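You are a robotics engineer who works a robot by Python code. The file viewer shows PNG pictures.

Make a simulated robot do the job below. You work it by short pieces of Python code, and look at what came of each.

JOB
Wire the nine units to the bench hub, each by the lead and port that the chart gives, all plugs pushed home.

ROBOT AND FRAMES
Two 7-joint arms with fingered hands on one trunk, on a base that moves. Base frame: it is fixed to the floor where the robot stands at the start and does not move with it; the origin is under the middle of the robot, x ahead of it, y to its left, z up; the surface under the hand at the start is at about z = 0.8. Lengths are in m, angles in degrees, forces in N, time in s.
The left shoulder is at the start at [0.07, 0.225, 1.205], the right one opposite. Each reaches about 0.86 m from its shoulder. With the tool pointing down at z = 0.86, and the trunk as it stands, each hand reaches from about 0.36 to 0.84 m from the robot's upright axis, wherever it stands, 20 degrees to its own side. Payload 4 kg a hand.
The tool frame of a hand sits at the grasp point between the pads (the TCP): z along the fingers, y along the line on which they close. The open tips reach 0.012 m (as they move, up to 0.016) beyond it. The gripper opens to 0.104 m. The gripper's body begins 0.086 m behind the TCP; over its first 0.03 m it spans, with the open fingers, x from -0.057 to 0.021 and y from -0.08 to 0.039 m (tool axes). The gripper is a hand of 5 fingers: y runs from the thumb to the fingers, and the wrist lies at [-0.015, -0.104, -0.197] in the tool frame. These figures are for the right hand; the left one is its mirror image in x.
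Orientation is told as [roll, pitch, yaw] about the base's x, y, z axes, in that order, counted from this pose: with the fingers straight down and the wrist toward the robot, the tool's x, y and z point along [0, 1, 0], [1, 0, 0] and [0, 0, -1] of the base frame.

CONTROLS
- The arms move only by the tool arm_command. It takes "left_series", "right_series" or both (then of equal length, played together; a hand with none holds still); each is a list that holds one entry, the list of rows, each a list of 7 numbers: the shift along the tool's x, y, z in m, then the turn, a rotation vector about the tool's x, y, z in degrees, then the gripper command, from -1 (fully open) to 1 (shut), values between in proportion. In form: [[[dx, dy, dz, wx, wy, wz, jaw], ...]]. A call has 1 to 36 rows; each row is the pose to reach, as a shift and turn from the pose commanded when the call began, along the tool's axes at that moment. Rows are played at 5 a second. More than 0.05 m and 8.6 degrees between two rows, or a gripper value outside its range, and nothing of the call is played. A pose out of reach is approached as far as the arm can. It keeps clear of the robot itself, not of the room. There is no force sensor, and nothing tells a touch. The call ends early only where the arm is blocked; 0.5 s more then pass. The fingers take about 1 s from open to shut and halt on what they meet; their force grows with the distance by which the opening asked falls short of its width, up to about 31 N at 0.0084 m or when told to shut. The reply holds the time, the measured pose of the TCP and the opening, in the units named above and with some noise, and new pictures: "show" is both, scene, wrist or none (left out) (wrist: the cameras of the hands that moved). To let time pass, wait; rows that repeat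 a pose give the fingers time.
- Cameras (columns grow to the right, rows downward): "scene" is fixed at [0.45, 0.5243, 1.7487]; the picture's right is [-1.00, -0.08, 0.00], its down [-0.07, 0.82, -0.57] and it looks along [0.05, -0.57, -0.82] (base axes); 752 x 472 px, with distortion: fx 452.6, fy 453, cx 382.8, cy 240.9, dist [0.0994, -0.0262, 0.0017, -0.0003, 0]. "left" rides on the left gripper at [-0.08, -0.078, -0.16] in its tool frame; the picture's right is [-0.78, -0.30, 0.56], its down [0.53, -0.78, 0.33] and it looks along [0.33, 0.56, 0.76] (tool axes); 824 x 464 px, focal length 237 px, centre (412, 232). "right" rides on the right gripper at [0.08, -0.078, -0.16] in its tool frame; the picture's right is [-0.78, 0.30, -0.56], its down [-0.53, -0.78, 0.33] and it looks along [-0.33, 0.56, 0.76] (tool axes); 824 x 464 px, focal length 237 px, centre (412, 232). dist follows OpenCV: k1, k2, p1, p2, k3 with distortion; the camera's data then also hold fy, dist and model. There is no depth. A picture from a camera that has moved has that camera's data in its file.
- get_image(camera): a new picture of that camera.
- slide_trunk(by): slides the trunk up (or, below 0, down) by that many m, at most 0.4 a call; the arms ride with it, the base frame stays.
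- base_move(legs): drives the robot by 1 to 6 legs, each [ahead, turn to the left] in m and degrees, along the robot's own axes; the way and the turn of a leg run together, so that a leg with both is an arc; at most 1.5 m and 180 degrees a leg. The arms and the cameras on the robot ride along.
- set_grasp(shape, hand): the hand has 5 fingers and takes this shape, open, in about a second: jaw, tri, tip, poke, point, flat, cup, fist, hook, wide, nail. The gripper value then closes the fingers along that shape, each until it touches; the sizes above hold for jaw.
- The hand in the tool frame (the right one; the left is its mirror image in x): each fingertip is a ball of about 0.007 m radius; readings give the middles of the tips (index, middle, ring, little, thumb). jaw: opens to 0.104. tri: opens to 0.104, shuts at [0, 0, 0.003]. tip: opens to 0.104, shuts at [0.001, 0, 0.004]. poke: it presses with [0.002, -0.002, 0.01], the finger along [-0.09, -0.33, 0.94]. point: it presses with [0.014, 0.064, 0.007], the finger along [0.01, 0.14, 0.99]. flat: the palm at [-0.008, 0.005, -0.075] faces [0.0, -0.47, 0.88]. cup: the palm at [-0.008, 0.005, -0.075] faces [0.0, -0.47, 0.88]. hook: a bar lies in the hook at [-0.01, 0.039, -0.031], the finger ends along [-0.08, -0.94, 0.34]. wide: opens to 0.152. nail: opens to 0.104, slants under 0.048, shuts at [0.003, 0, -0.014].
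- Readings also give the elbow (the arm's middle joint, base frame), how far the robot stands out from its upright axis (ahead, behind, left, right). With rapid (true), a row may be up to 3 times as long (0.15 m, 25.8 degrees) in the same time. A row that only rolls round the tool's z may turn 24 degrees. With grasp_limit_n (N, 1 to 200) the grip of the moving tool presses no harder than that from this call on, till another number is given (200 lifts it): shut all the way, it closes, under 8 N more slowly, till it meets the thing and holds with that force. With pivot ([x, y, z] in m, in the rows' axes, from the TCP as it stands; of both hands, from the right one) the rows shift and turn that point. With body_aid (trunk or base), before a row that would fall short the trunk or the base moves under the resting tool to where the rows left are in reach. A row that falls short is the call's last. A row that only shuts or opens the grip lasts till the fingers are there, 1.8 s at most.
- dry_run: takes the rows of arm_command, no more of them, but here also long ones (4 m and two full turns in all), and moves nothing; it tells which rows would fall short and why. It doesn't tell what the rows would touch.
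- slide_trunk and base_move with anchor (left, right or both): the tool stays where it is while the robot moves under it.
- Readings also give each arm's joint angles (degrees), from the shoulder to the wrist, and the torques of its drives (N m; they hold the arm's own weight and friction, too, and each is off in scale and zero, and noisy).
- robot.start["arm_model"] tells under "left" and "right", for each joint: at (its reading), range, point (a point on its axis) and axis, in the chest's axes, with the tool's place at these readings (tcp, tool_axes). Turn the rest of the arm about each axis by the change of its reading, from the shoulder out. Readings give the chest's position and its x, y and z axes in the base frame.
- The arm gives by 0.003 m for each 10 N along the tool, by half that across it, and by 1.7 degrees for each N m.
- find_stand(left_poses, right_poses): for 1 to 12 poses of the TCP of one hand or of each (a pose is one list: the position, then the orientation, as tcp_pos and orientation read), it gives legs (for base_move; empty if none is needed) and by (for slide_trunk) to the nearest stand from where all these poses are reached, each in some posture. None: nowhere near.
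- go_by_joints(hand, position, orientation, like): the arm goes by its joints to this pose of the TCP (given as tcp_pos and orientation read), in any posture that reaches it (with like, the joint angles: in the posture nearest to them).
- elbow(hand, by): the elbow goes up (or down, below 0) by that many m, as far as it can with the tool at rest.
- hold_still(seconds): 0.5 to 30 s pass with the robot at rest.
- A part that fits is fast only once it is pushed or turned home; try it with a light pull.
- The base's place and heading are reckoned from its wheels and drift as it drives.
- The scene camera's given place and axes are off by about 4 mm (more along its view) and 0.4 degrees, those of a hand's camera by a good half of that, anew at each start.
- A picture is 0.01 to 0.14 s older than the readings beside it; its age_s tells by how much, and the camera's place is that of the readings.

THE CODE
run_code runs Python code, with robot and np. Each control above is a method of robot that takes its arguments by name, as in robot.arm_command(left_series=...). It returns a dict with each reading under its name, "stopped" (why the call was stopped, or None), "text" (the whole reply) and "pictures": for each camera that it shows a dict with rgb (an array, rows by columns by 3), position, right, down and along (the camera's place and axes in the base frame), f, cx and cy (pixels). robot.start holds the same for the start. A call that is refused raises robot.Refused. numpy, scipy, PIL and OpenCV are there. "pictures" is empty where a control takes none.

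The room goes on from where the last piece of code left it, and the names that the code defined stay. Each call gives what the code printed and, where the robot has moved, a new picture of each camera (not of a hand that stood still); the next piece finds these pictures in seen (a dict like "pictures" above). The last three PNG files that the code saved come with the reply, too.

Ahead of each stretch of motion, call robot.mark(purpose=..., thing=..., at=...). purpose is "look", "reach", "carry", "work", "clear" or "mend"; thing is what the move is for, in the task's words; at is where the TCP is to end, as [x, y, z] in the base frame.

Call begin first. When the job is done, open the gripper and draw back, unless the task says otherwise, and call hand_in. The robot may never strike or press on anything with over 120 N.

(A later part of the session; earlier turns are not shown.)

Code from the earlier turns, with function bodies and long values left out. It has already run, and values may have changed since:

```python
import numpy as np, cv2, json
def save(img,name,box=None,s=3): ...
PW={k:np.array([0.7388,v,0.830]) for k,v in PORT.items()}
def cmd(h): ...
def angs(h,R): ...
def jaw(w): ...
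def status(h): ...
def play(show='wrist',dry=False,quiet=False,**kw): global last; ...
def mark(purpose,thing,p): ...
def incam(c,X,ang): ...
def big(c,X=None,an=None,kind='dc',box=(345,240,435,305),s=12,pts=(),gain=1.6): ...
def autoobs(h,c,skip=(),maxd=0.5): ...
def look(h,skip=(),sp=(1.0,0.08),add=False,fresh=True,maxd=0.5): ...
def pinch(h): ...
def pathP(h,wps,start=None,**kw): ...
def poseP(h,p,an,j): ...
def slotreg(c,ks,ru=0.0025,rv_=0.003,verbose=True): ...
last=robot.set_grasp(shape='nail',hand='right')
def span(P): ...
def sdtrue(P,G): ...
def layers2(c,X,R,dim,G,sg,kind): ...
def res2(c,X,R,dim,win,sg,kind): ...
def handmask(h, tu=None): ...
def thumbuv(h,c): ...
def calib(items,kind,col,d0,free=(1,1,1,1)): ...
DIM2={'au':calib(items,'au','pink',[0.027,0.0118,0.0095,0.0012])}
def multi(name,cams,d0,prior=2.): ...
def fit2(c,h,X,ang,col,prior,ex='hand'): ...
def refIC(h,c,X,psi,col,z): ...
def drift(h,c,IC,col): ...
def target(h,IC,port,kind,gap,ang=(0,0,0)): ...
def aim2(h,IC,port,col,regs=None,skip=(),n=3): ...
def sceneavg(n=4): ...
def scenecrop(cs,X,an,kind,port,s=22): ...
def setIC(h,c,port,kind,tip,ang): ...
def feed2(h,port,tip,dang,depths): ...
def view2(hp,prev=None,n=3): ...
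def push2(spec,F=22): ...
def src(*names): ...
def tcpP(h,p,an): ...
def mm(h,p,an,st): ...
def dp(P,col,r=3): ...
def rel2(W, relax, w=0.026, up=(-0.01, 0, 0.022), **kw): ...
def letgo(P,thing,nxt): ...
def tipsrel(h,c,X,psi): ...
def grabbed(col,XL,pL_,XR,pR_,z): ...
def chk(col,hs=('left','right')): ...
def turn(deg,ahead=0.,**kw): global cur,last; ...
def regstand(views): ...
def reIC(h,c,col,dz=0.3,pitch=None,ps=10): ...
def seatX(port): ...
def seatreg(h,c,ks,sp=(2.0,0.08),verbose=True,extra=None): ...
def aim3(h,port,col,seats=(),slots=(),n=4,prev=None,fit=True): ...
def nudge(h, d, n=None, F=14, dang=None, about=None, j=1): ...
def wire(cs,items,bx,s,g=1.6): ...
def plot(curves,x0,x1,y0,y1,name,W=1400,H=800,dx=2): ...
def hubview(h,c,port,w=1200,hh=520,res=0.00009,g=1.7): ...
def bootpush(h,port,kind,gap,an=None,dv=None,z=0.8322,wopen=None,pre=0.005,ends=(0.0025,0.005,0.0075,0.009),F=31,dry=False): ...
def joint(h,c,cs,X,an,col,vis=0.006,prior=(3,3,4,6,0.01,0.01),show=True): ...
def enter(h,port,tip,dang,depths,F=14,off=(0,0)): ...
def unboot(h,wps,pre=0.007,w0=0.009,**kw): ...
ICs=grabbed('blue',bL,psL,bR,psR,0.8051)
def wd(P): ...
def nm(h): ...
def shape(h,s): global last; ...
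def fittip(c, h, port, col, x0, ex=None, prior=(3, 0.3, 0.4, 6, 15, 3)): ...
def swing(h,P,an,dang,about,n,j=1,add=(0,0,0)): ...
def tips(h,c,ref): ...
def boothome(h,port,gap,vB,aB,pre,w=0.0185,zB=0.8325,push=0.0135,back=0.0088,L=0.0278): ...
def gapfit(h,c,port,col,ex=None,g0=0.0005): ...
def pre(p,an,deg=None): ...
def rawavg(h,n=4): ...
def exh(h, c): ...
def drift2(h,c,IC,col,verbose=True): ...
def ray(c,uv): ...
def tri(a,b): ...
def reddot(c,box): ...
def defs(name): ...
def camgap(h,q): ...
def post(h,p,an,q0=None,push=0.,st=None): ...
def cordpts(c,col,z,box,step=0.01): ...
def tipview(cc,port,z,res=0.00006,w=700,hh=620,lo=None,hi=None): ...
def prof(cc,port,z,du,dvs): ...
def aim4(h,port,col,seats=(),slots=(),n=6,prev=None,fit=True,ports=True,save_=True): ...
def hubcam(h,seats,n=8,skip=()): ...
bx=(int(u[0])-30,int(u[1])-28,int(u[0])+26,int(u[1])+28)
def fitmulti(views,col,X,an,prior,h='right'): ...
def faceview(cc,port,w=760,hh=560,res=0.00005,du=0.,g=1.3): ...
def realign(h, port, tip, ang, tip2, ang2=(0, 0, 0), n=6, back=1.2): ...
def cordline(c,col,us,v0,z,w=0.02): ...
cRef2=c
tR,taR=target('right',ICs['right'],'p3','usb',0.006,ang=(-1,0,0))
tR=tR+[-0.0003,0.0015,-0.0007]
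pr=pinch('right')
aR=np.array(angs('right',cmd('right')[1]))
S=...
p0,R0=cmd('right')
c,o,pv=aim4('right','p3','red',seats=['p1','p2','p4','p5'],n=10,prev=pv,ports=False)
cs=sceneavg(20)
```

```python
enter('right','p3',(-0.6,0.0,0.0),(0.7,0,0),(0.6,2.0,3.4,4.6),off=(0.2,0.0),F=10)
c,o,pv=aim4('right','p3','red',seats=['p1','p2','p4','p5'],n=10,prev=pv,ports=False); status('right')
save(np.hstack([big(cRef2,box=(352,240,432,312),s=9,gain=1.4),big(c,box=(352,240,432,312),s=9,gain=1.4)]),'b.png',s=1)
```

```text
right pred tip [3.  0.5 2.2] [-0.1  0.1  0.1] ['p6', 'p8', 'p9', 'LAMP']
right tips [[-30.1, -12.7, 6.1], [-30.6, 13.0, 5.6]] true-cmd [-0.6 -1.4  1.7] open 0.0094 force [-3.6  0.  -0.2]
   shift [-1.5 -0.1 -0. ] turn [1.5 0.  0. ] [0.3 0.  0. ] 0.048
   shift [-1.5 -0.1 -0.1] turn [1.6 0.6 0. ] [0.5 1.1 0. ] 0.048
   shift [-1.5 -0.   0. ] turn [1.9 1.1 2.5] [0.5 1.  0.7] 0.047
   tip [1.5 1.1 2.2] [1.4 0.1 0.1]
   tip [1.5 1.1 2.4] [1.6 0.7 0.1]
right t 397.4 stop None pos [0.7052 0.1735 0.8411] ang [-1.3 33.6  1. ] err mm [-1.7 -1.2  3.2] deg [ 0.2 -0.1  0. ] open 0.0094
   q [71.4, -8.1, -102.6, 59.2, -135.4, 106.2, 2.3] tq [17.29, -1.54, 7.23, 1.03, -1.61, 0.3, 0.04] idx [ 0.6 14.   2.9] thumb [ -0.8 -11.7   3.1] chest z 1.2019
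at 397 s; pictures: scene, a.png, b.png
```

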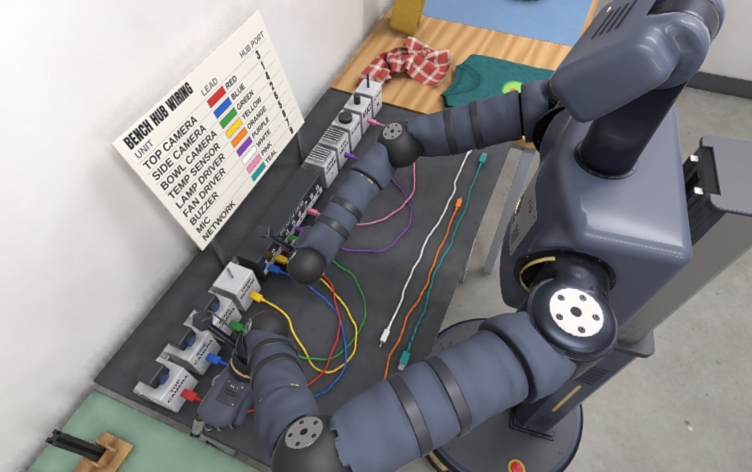

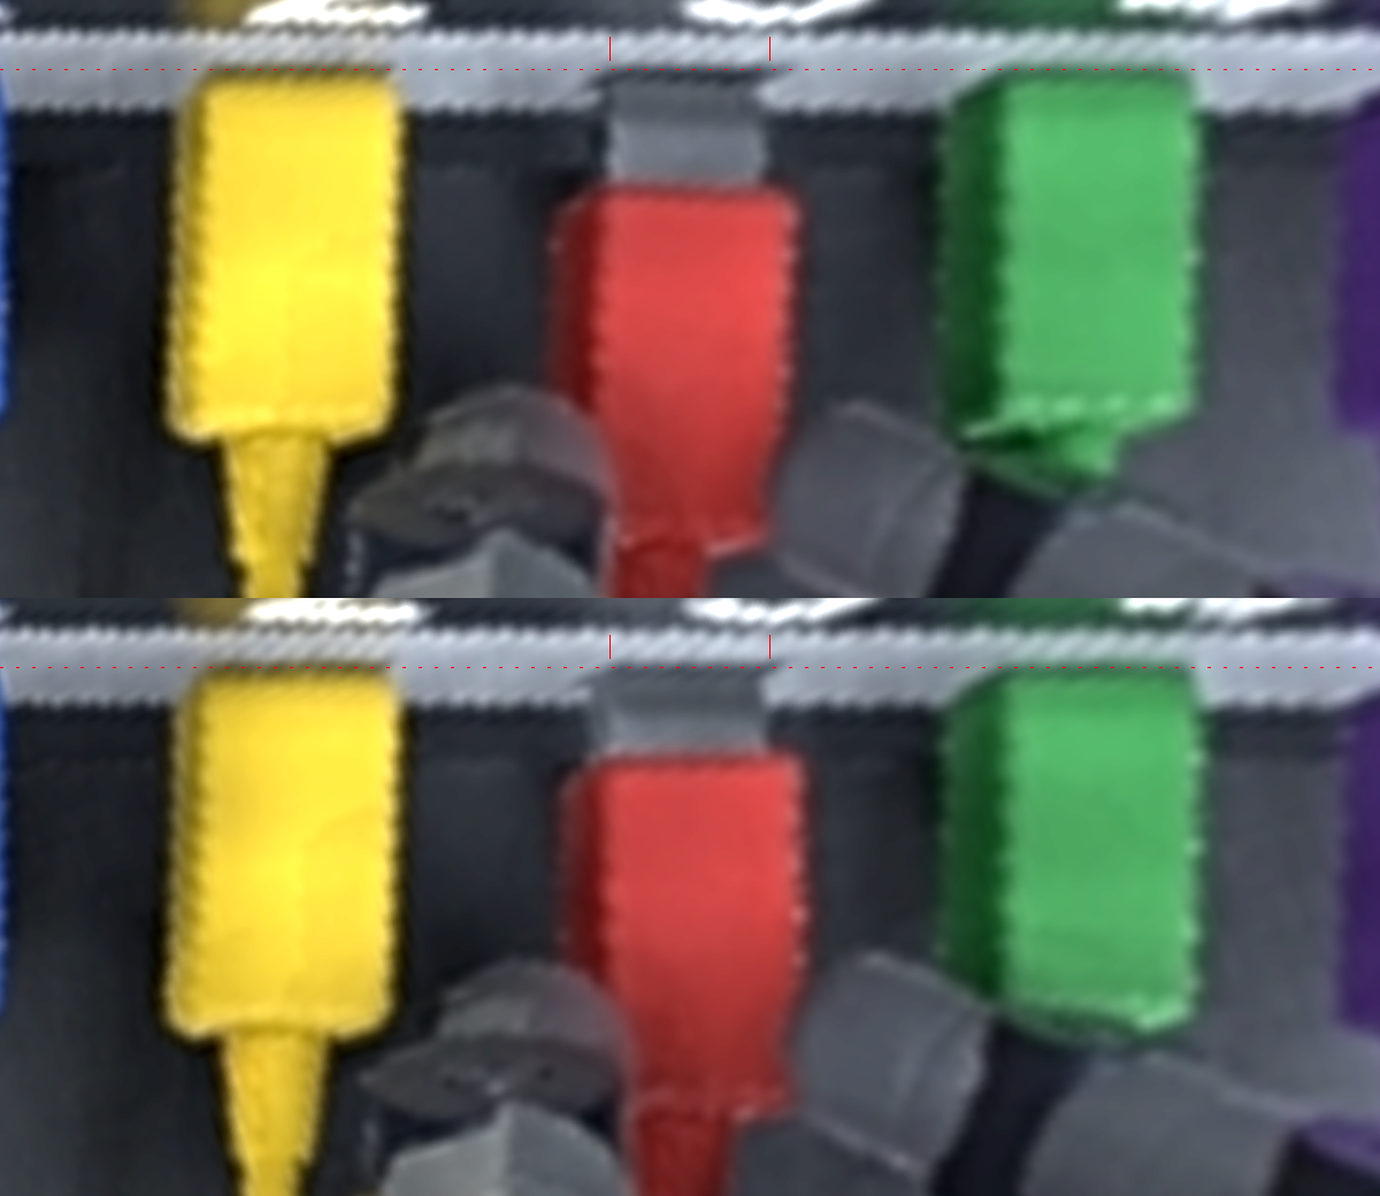

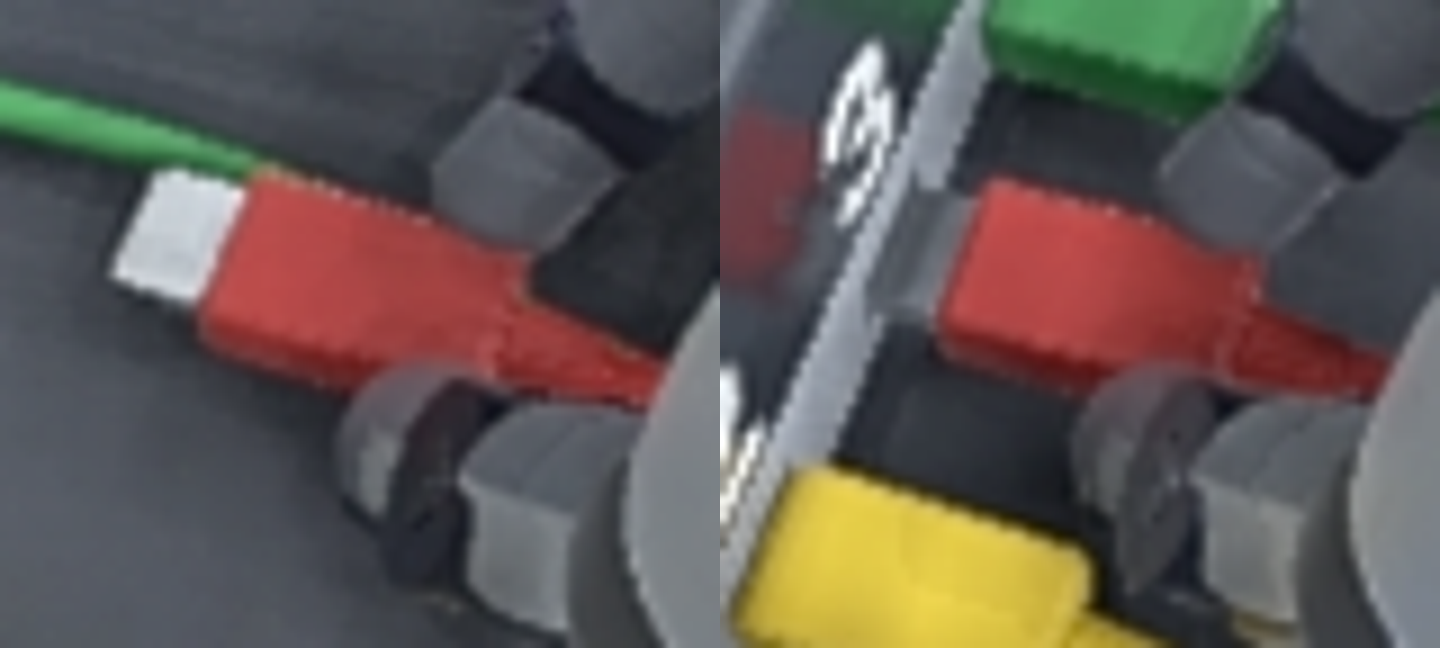

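```python
p0,R0=cmd('right')
play(right=[(p0+np.array(d_)*1e-3,R0,1) for d_ in((0.4,0.1,-1.0),(1.2,0.2,-1.9),(2.6,0.2,-2.3),(4.0,0.2,-2.5))],grasp_limit_n=11,quiet=True)
c,o,pv=aim4('right','p3','red',seats=['p1','p2','p4','p5'],n=10,prev=pv,ports=False); status('right')
save(np.hstack([big(cRef2,box=(352,240,432,312),s=9,gain=1.4),big(c,box=(352,240,432,312),s=9,gain=1.4)]),'b.png',s=1)
```

```text
right pred tip [5.  0.4 0.4] [-0.1  0.   0. ] ['p6', 'p8', 'p9', 'LAMP']
right tips [[-26.3, -12.4, 2.8], [-30.0, 12.8, 2.9]] true-cmd [-2.5 -1.7  2.5] open 0.0076 force [-8.6 -1.8 -0.1]
   shift [-1.9 -0.9 -0. ] turn [1.2 0.  0. ] [0.3 0.  0. ] 0.058
   shift [-1.9 -0.9 -0.1] turn [1.9 1.9 0. ] [0.4 1.  0. ] 0.057
   shift [-1.9 -0.8  0. ] turn [2.1 2.3 2.6] [0.4 0.9 0.8] 0.056
   tip [ 3.1 -0.   0.4] [1. 0. 0.]
   tip [3.1 0.3 1.1] [1.7 1.9 0. ]
right t 398.6 stop None pos [0.7093 0.174  0.8379] ang [-1.5 33.5  0.8] err mm [-1.5 -0.9  2.5] deg [-0.   0.  -0.2] open 0.0076
   q [71.2, -8.6, -102.8, 57.7, -135.4, 105.6, 1.7] tq [18.46, -1.76, 7.25, 0.28, -2.76, -0.3, 0.06] idx [ 1.2 13.5  5.2] thumb [ -2.6 -11.6   3.1] chest z 1.202
at 399 s; pictures: scene, a.png, b.png
```

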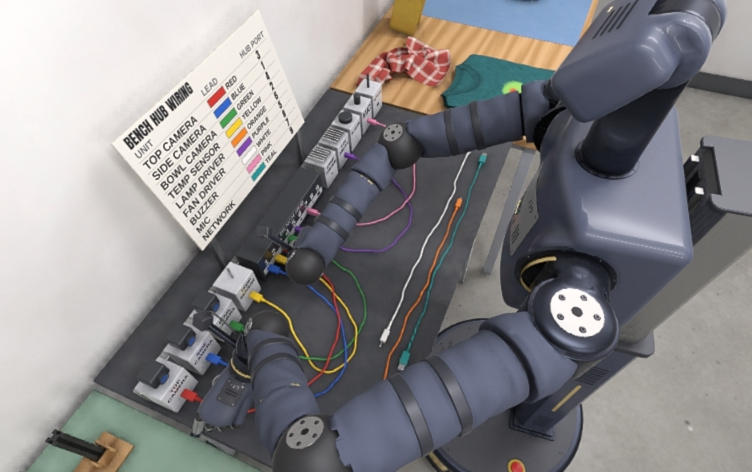

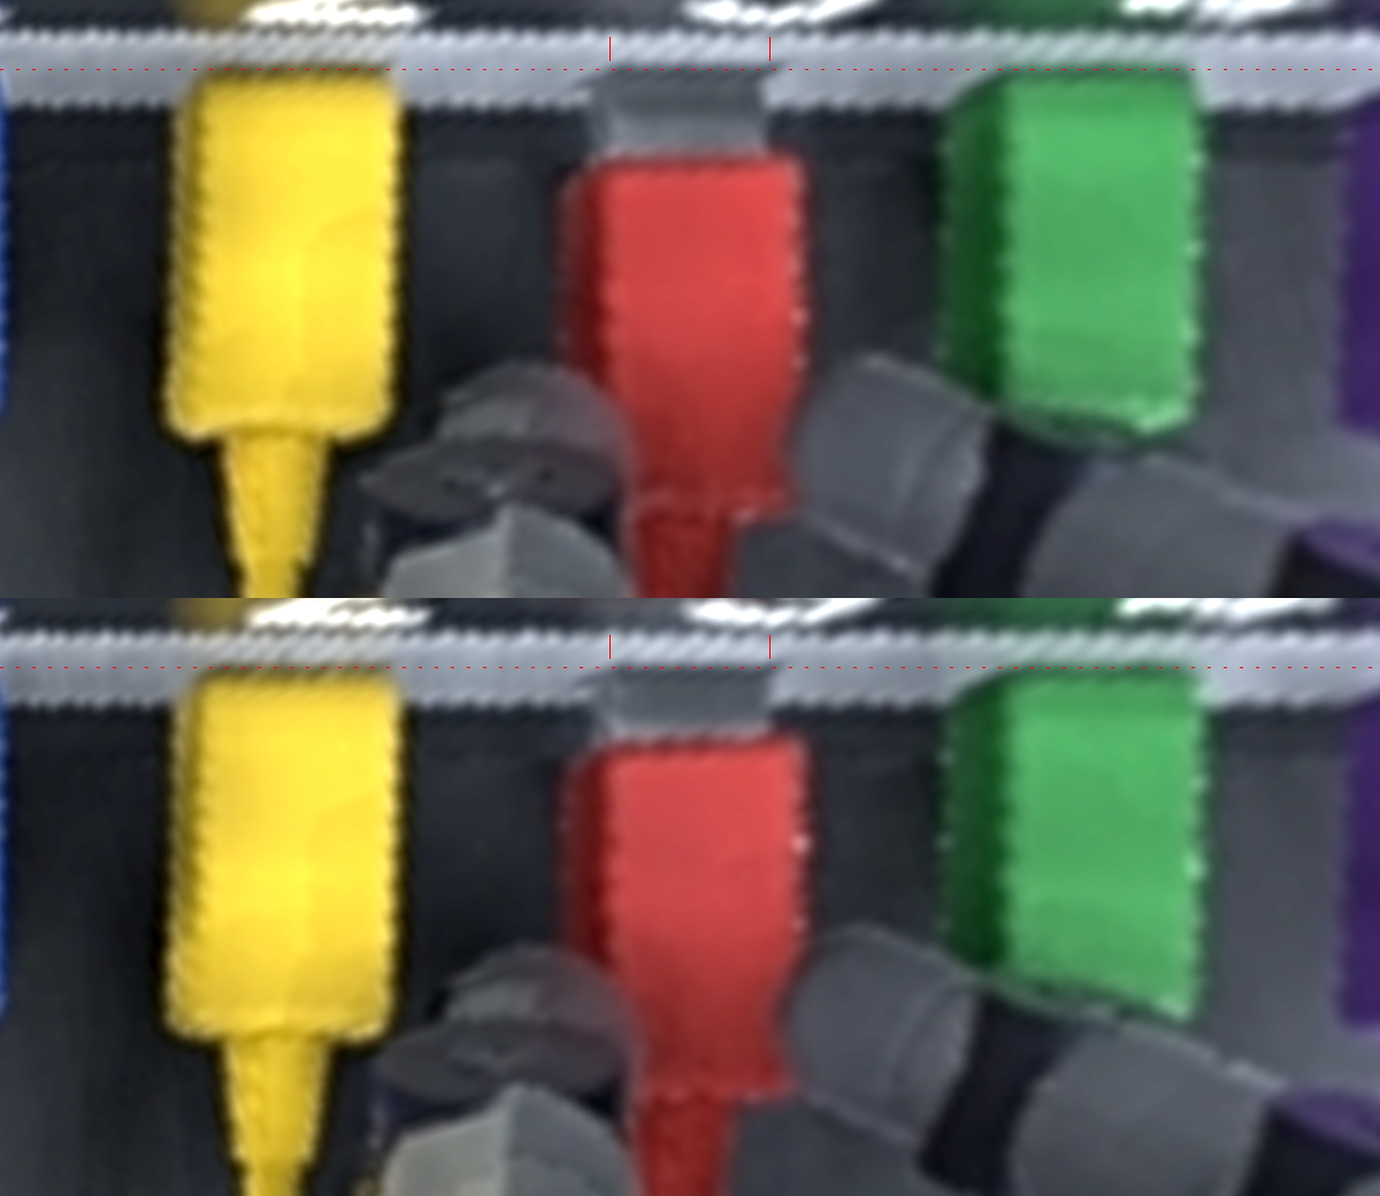

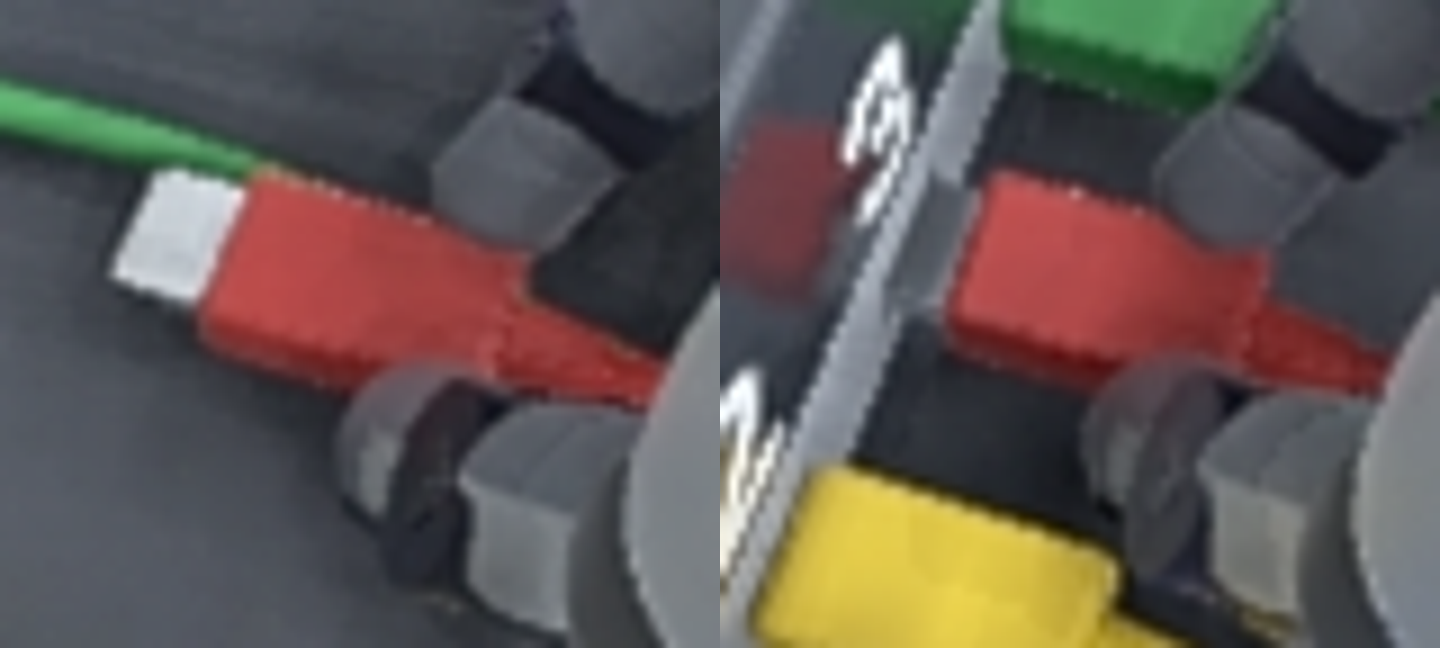

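```python
nudge('right',(3.2,0.5,-0.7),n=3,F=12,dang=(-2.5,0,0),about=pinch('right'))
c,o,pv=aim4('right','p3','red',seats=['p1','p2','p4','p5'],n=10,prev=pv,ports=False); status('right')
save(np.hstack([big(cRef2,box=(352,240,432,312),s=9,gain=1.4),big(c,box=(352,240,432,312),s=9,gain=1.4)]),'b.png',s=1)
```

```text
right pred tip [ 6.3  0.3 -1. ] [-2.5 -0.4 -0.1] ['p6', 'p8', 'p9', 'LAMP']
right tips [[-25.5, -11.2, 1.7], [-28.2, 14.2, 1.7]] true-cmd [-4.4 -1.   2. ] open 0.0079 force [-12.7  -0.9   0.5]
   shift [-2.2 -1.1 -0. ] turn [0.7 0.  0. ] [0.4 0.  0. ] 0.066
   shift [-2.2 -1.1  0. ] turn [1.4 2.9 0. ] [0.4 1.  0. ] 0.065
   shift [-2.3 -0.9  0.3] turn [1.6 4.3 6. ] [0.4 0.9 0.8] 0.06
   tip [ 4.  -0.5 -1. ] [-1.8 -0.4 -0.1]
   tip [ 4.  -0.1  0.2] [-1.1  2.5 -0.1]
right t 399.5 stop None pos [0.7091 0.1752 0.8379] ang [-3.7 33.2  0.7] err mm [-4.9 -0.3  3.2] deg [-0.1  0.3  0.1] open 0.0079
   q [70.8, -10.4, -102.2, 53.8, -134.7, 105.8, 1.5] tq [19.69, -0.73, 6.29, -0.96, -3.51, -0.47, 0.1] idx [ 1.2 13.5  5.2] thumb [ -2.6 -11.6   3.1] chest z 1.202
at 399 s; pictures: scene, a.png, b.png
```

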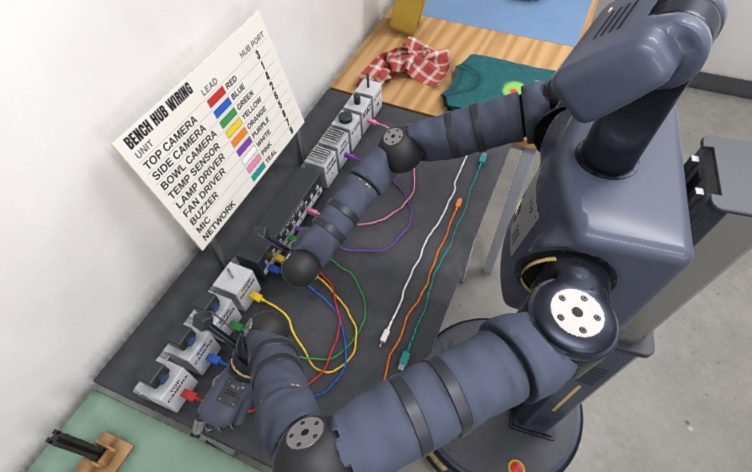

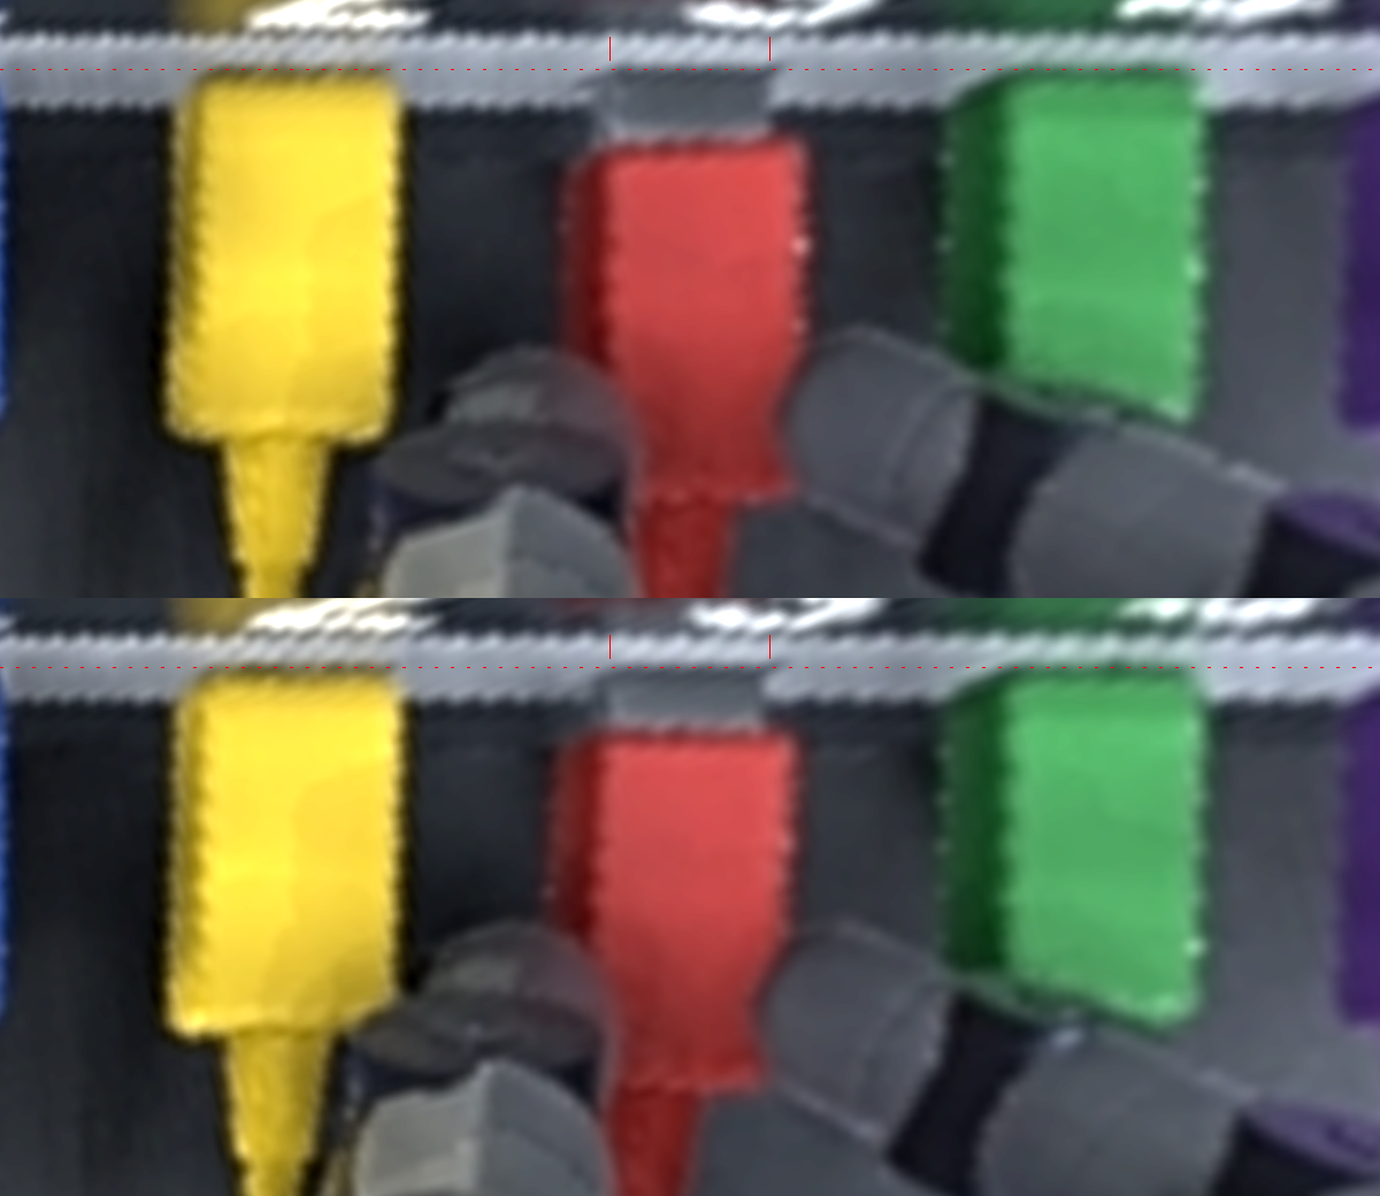

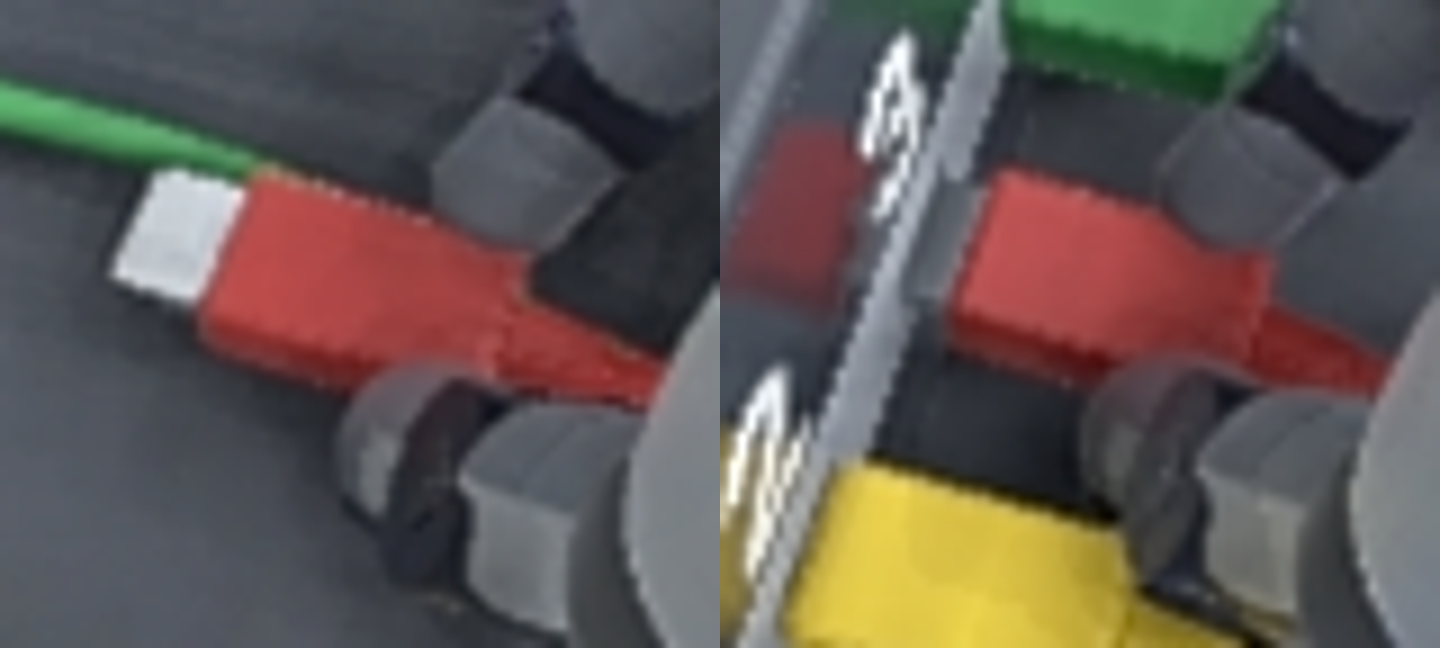

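```python
c_,o_,pv=aim4('right','p3','red',n=6,ports=False)
print(pinch('right'),angs('right',cmd('right')[1]))
save(big(c_) if False else np.clip(c_['rgb'],0,255).astype(np.uint8),'b.png')
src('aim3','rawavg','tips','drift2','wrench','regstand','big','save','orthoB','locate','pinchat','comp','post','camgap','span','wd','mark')
```

```text
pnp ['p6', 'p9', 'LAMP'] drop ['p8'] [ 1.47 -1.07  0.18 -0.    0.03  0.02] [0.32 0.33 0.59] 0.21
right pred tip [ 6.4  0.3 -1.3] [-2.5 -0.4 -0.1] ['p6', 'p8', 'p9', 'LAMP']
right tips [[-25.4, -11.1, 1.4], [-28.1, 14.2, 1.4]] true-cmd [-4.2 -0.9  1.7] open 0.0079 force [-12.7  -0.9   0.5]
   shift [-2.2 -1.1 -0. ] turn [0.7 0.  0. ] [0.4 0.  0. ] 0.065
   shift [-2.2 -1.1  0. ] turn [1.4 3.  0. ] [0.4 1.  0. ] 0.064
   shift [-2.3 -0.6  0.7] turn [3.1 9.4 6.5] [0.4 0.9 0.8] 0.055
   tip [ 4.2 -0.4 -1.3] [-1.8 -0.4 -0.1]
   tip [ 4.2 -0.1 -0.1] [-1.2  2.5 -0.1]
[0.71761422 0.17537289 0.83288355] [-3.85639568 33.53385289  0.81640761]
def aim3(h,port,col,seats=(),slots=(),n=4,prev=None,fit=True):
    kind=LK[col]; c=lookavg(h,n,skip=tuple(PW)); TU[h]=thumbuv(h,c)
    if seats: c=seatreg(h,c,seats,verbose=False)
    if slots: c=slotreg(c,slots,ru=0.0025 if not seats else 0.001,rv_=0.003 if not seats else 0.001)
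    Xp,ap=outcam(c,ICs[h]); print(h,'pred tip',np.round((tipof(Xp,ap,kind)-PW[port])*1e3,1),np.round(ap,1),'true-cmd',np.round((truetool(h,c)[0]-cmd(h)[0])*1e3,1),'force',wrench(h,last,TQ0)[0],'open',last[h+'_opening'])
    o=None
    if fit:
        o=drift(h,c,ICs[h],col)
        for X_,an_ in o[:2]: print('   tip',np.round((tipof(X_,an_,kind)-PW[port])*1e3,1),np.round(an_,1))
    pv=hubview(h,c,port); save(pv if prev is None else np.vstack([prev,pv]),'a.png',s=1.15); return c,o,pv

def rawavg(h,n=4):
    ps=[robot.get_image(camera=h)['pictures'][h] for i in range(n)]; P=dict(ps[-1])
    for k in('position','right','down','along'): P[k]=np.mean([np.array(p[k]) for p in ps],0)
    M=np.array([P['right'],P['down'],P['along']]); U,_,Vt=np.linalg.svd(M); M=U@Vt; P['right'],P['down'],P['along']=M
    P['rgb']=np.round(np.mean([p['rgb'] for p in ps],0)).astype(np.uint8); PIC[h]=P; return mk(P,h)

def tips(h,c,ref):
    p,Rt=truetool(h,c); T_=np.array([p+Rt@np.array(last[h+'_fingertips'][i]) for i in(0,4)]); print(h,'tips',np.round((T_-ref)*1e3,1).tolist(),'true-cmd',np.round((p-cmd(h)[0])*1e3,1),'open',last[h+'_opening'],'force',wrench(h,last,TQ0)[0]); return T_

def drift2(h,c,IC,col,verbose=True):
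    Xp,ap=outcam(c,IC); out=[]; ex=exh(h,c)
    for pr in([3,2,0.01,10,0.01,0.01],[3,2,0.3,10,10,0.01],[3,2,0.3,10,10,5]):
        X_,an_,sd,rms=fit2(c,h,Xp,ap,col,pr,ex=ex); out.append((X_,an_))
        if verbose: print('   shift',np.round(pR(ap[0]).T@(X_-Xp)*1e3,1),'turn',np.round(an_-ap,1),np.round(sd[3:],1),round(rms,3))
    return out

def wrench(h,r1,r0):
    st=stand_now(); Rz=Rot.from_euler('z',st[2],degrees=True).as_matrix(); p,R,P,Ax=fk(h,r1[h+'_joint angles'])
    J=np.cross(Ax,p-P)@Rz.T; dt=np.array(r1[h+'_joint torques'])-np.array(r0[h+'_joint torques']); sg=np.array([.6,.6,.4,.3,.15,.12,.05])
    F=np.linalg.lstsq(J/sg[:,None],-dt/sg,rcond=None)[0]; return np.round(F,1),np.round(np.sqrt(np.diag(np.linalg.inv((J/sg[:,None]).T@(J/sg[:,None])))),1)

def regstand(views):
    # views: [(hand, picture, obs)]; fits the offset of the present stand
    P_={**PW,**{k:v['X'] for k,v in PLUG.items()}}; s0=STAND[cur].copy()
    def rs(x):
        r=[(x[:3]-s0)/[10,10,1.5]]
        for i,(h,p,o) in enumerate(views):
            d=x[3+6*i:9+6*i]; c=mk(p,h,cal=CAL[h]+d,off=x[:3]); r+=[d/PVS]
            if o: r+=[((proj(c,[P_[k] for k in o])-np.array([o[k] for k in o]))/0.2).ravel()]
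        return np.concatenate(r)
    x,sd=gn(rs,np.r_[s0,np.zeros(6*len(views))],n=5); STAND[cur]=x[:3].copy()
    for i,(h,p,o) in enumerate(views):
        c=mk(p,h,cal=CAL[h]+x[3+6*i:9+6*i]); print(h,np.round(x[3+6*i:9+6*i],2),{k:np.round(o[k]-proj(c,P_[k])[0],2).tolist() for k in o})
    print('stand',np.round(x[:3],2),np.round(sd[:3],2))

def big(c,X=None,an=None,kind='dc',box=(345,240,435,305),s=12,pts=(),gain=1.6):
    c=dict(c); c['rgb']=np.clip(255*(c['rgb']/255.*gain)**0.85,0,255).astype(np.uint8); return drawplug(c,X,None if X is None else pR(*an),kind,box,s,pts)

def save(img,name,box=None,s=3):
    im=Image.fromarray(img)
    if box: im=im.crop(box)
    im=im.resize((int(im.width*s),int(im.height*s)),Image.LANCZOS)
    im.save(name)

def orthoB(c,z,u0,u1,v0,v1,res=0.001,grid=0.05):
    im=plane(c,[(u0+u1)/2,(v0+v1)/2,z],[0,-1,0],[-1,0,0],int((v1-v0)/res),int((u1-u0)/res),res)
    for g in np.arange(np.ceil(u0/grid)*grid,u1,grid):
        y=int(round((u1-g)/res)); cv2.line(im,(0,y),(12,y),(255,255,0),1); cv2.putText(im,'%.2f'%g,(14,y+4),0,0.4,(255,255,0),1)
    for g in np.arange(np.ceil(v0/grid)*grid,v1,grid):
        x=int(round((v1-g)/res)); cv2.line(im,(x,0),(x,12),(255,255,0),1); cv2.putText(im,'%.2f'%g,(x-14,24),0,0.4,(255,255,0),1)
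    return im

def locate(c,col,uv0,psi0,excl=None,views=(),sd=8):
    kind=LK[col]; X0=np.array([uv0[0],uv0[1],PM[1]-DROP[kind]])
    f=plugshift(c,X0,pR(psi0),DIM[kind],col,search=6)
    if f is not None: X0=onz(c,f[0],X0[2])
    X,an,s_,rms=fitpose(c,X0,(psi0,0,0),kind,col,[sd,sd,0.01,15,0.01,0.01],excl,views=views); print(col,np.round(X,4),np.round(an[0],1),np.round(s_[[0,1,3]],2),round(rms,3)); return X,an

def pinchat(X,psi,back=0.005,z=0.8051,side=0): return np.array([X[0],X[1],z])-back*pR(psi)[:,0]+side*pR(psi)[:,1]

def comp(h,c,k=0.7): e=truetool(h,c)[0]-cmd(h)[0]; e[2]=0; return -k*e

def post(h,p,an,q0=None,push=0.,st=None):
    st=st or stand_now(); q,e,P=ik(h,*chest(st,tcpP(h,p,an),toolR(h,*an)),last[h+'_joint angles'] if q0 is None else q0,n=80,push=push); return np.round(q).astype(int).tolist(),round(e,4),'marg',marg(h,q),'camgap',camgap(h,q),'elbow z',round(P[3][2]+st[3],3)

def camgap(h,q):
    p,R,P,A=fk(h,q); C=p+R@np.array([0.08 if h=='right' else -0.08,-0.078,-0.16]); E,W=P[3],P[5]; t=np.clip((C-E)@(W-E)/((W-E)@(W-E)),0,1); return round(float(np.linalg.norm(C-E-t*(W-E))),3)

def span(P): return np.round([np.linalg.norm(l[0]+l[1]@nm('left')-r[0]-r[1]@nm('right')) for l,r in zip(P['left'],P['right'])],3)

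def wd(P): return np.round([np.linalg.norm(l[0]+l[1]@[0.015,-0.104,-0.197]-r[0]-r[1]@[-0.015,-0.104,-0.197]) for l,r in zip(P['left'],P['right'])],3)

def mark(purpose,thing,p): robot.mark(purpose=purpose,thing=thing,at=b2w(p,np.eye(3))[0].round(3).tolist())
at 399 s; pictures: a.png
```

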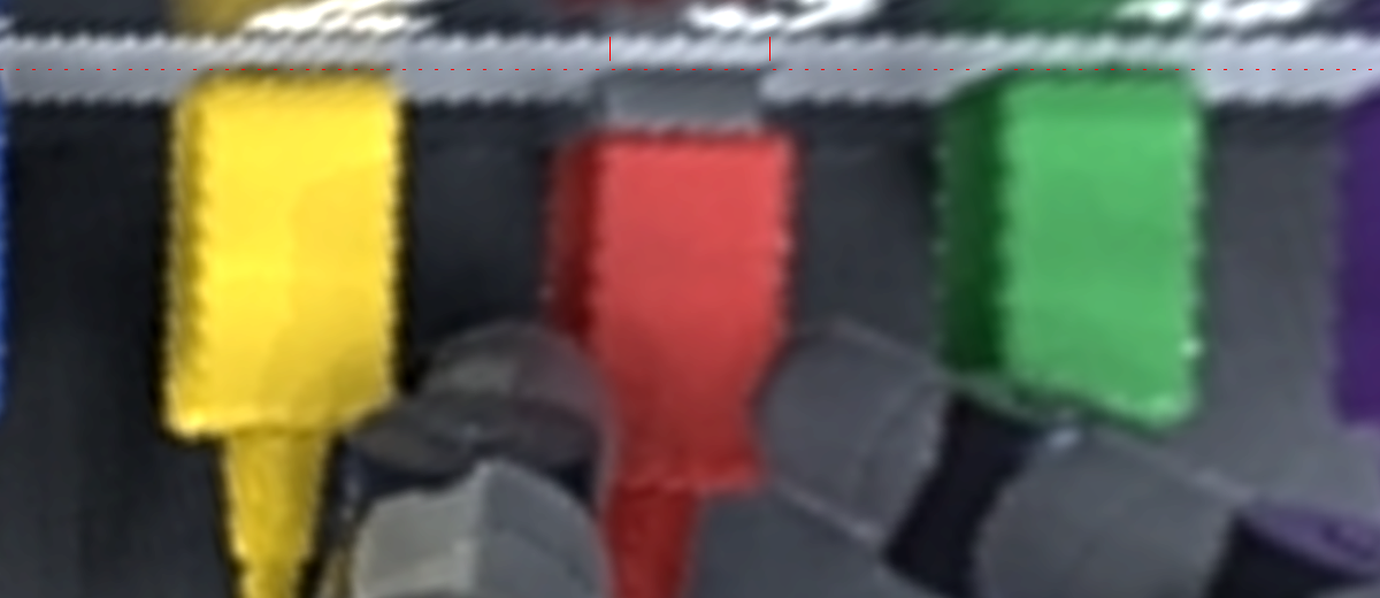

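```python
h='right'; p0=pinch(h); a0=np.array(angs(h,cmd(h)[1])); uB=PW['p3'][0]-0.0053-0.0278-0.0078; vB=0.1742; aB=(-2.5,28,-1); zB=0.8330
s0=poseP(h,p0-[0.0042,0,0],a0,1); s1=poseP(h,p0-[0.0052,0.0003,-0.0004],a0,jaw(0.0138))
A=[s0,s1]+pathP(h,[((p0[0]-0.011,0.1748,p0[2]+0.0006),(a0+np.array(aB))/2,jaw(0.0165)),((uB+0.002,vB,p0[2]+0.0006),aB,jaw(0.0175)),((uB,vB,zB),aB,jaw(0.012))],start=s1,vp=0.008,va=5)
print(len(A),DIM2['usb'],uB); play(right=A,dry=True)
mark('work','red lead plug at hub port 3',(uB,vB,zB))
play(right=A,grasp_limit_n=12)
c_=rawavg(h,6); ex=autoobs(h,c_,skip=('p3',)); c_=look(h,skip=('p3',),fresh=False,sp=(0.7,0.06)); tips(h,c_,PW['p3']); gapfit(h,c_,'p3','red',exh(h,c_),g0=0.005)
pv2=hubview(h,c_,'p3',hh=620); save(np.vstack([pv,pv2]),'a.png',s=1.0)
```

```text
6 [0.0278 0.0164 0.0086 0.0018] 0.6972301492776773
6 rows: every row is in reach
right fingertips at the last pose, as now bent (base frame): [[0.712, -0.071, 0.833], [0.682, -0.041, 0.883], [0.666, -0.033, 0.882], [0.655, -0.028, 0.881], [0.717, -0.046, 0.833]]
right t 401.1 stop None pos [0.6938 0.1741 0.8368] ang [-2.3 28.  -0.7] err mm [-0.  -0.3  1.6] deg [ 0.3 -0.   0.2] open 0.0125
   q [71.3, -9.4, -101.3, 56.5, -131.8, 108.1, -1.6] tq [16.04, -3.47, 7.12, 1.08, -0.74, 0.52, -0.05] idx [ 1.3 13.9  3.6] thumb [ -1.1 -13.6   3. ] chest z 1.2023
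pnp ['p6', 'p8', 'p9', 'LAMP'] drop [] [-0.11 -0.57 -0.9   0.06  0.01  0.  ] [0.3  0.33 0.62] 0.12
right tips [[-41.2, -12.0, 2.6], [-42.5, 15.5, 1.5]] true-cmd [ 0.8 -0.3  0.9] open 0.0125 force [0.1 0.4 0.4]
   p3 gap 5.11 v 1.7 yaw -3.4 0.056
at 401 s; pictures: scene, right, a.png
```

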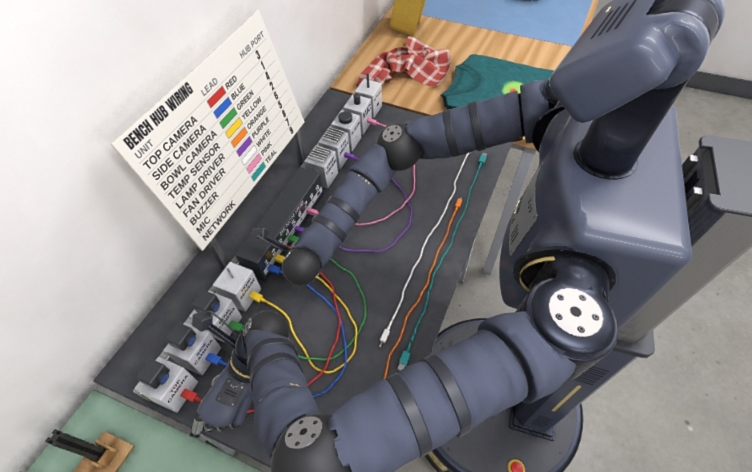

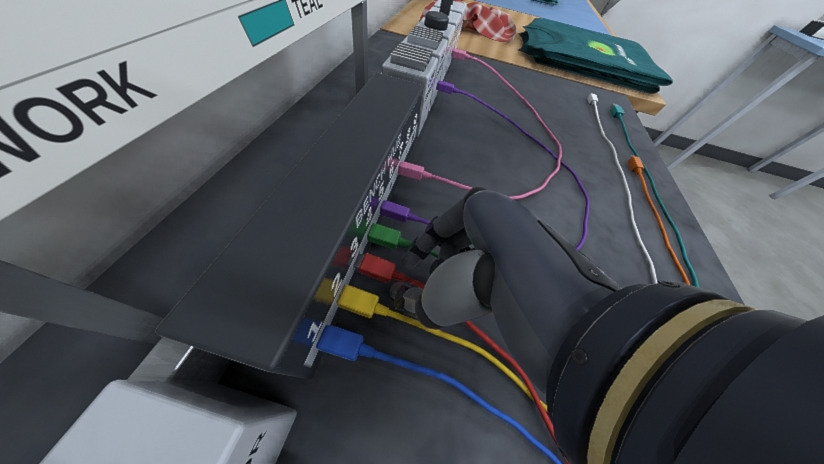

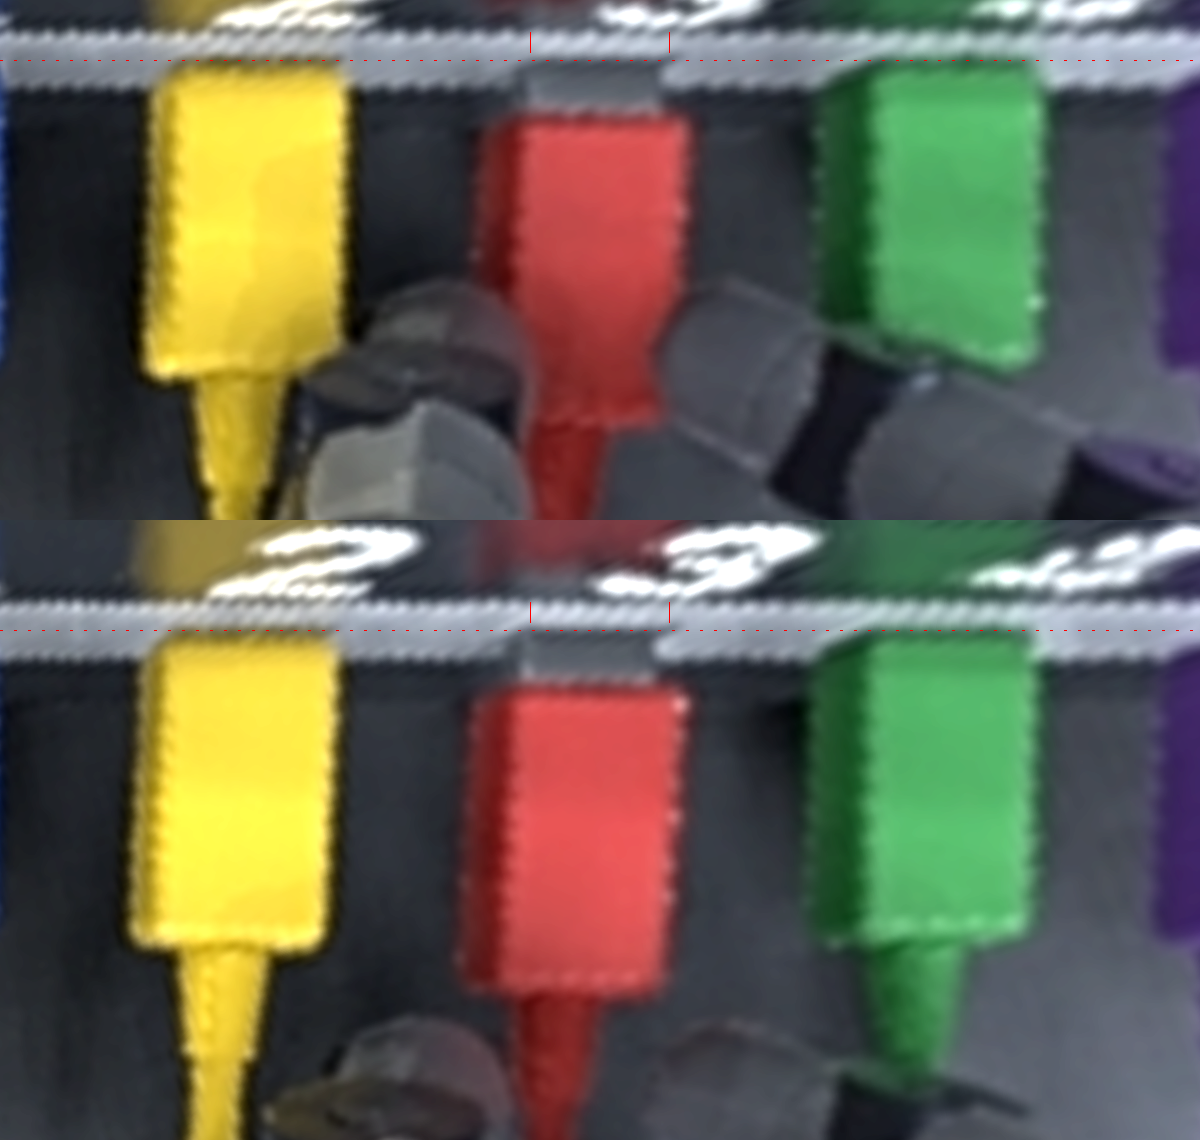

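```python
uE=PW['p3'][0]-0.0005-0.0278-0.0078+0.0145-0.0055; zB=0.8318
B=[poseP(h,(uB,0.1745,zB),aB,1)]; us=np.linspace(uB,uE,6)[1:]
for i,u in enumerate(us): B.append(poseP(h,(u,0.1745-0.0012*min(1,(i+1)/3),zB+0.0006*min(1,(i+1)/3)),aB,1))
print(uB,uE); play(right=B,grasp_limit_n=31)
c_=rawavg(h,6); c_=look(h,skip=('p3',),fresh=False,sp=(0.7,0.06)); tips(h,c_,PW['p3']); e_=exh(h,c_)
for pt,cl in(('p1','blue'),('p2','yellow'),('p3','red'),('p4','green')): gapfit(h,c_,pt,cl,e_)
pv3=hubview(h,c_,'p3',hh=620); save(np.vstack([pv2,pv3]),'a.png',s=1.0)
```

```text
0.6972301492776773 0.7110301492776774
right t 402.6 stop None pos [0.6988 0.1737 0.8357] ang [-2.4 27.4 -0.9] err mm [-8.9  0.2  1.1] deg [0.1 0.6 0. ] open 0.0002
   q [71.3, -10.3, -101.4, 53.6, -131.4, 106.9, -3.5] tq [21.81, 0.72, 6.42, -2.03, -5.71, -1.2, 0.28] idx [1.7 6.  5.4] thumb [-1.2 -8.   2.9] chest z 1.2011
pnp ['p6', 'p9'] drop ['p8', 'LAMP'] [-0.11 -0.48  0.41 -0.01 -0.01 -0.01] [0.3  0.34 0.64] 0.18
right tips [[-35.3, -5.3, -0.1], [-38.4, 8.9, 0.6]] true-cmd [-8.5 -0.5  0.5] open 0.0002 force [-21.2  -2.3  -0.3]
   p1 gap -0.31 v -0.5 yaw 0.3 0.08
   p2 gap 0.47 v 0.2 yaw -2.8 0.054
   p3 gap 4.65 v 1.4 yaw -4.8 0.05
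   p4 gap 0.02 v -0.5 yaw -1.2 0.067
at 403 s; pictures: scene, right, a.png
```

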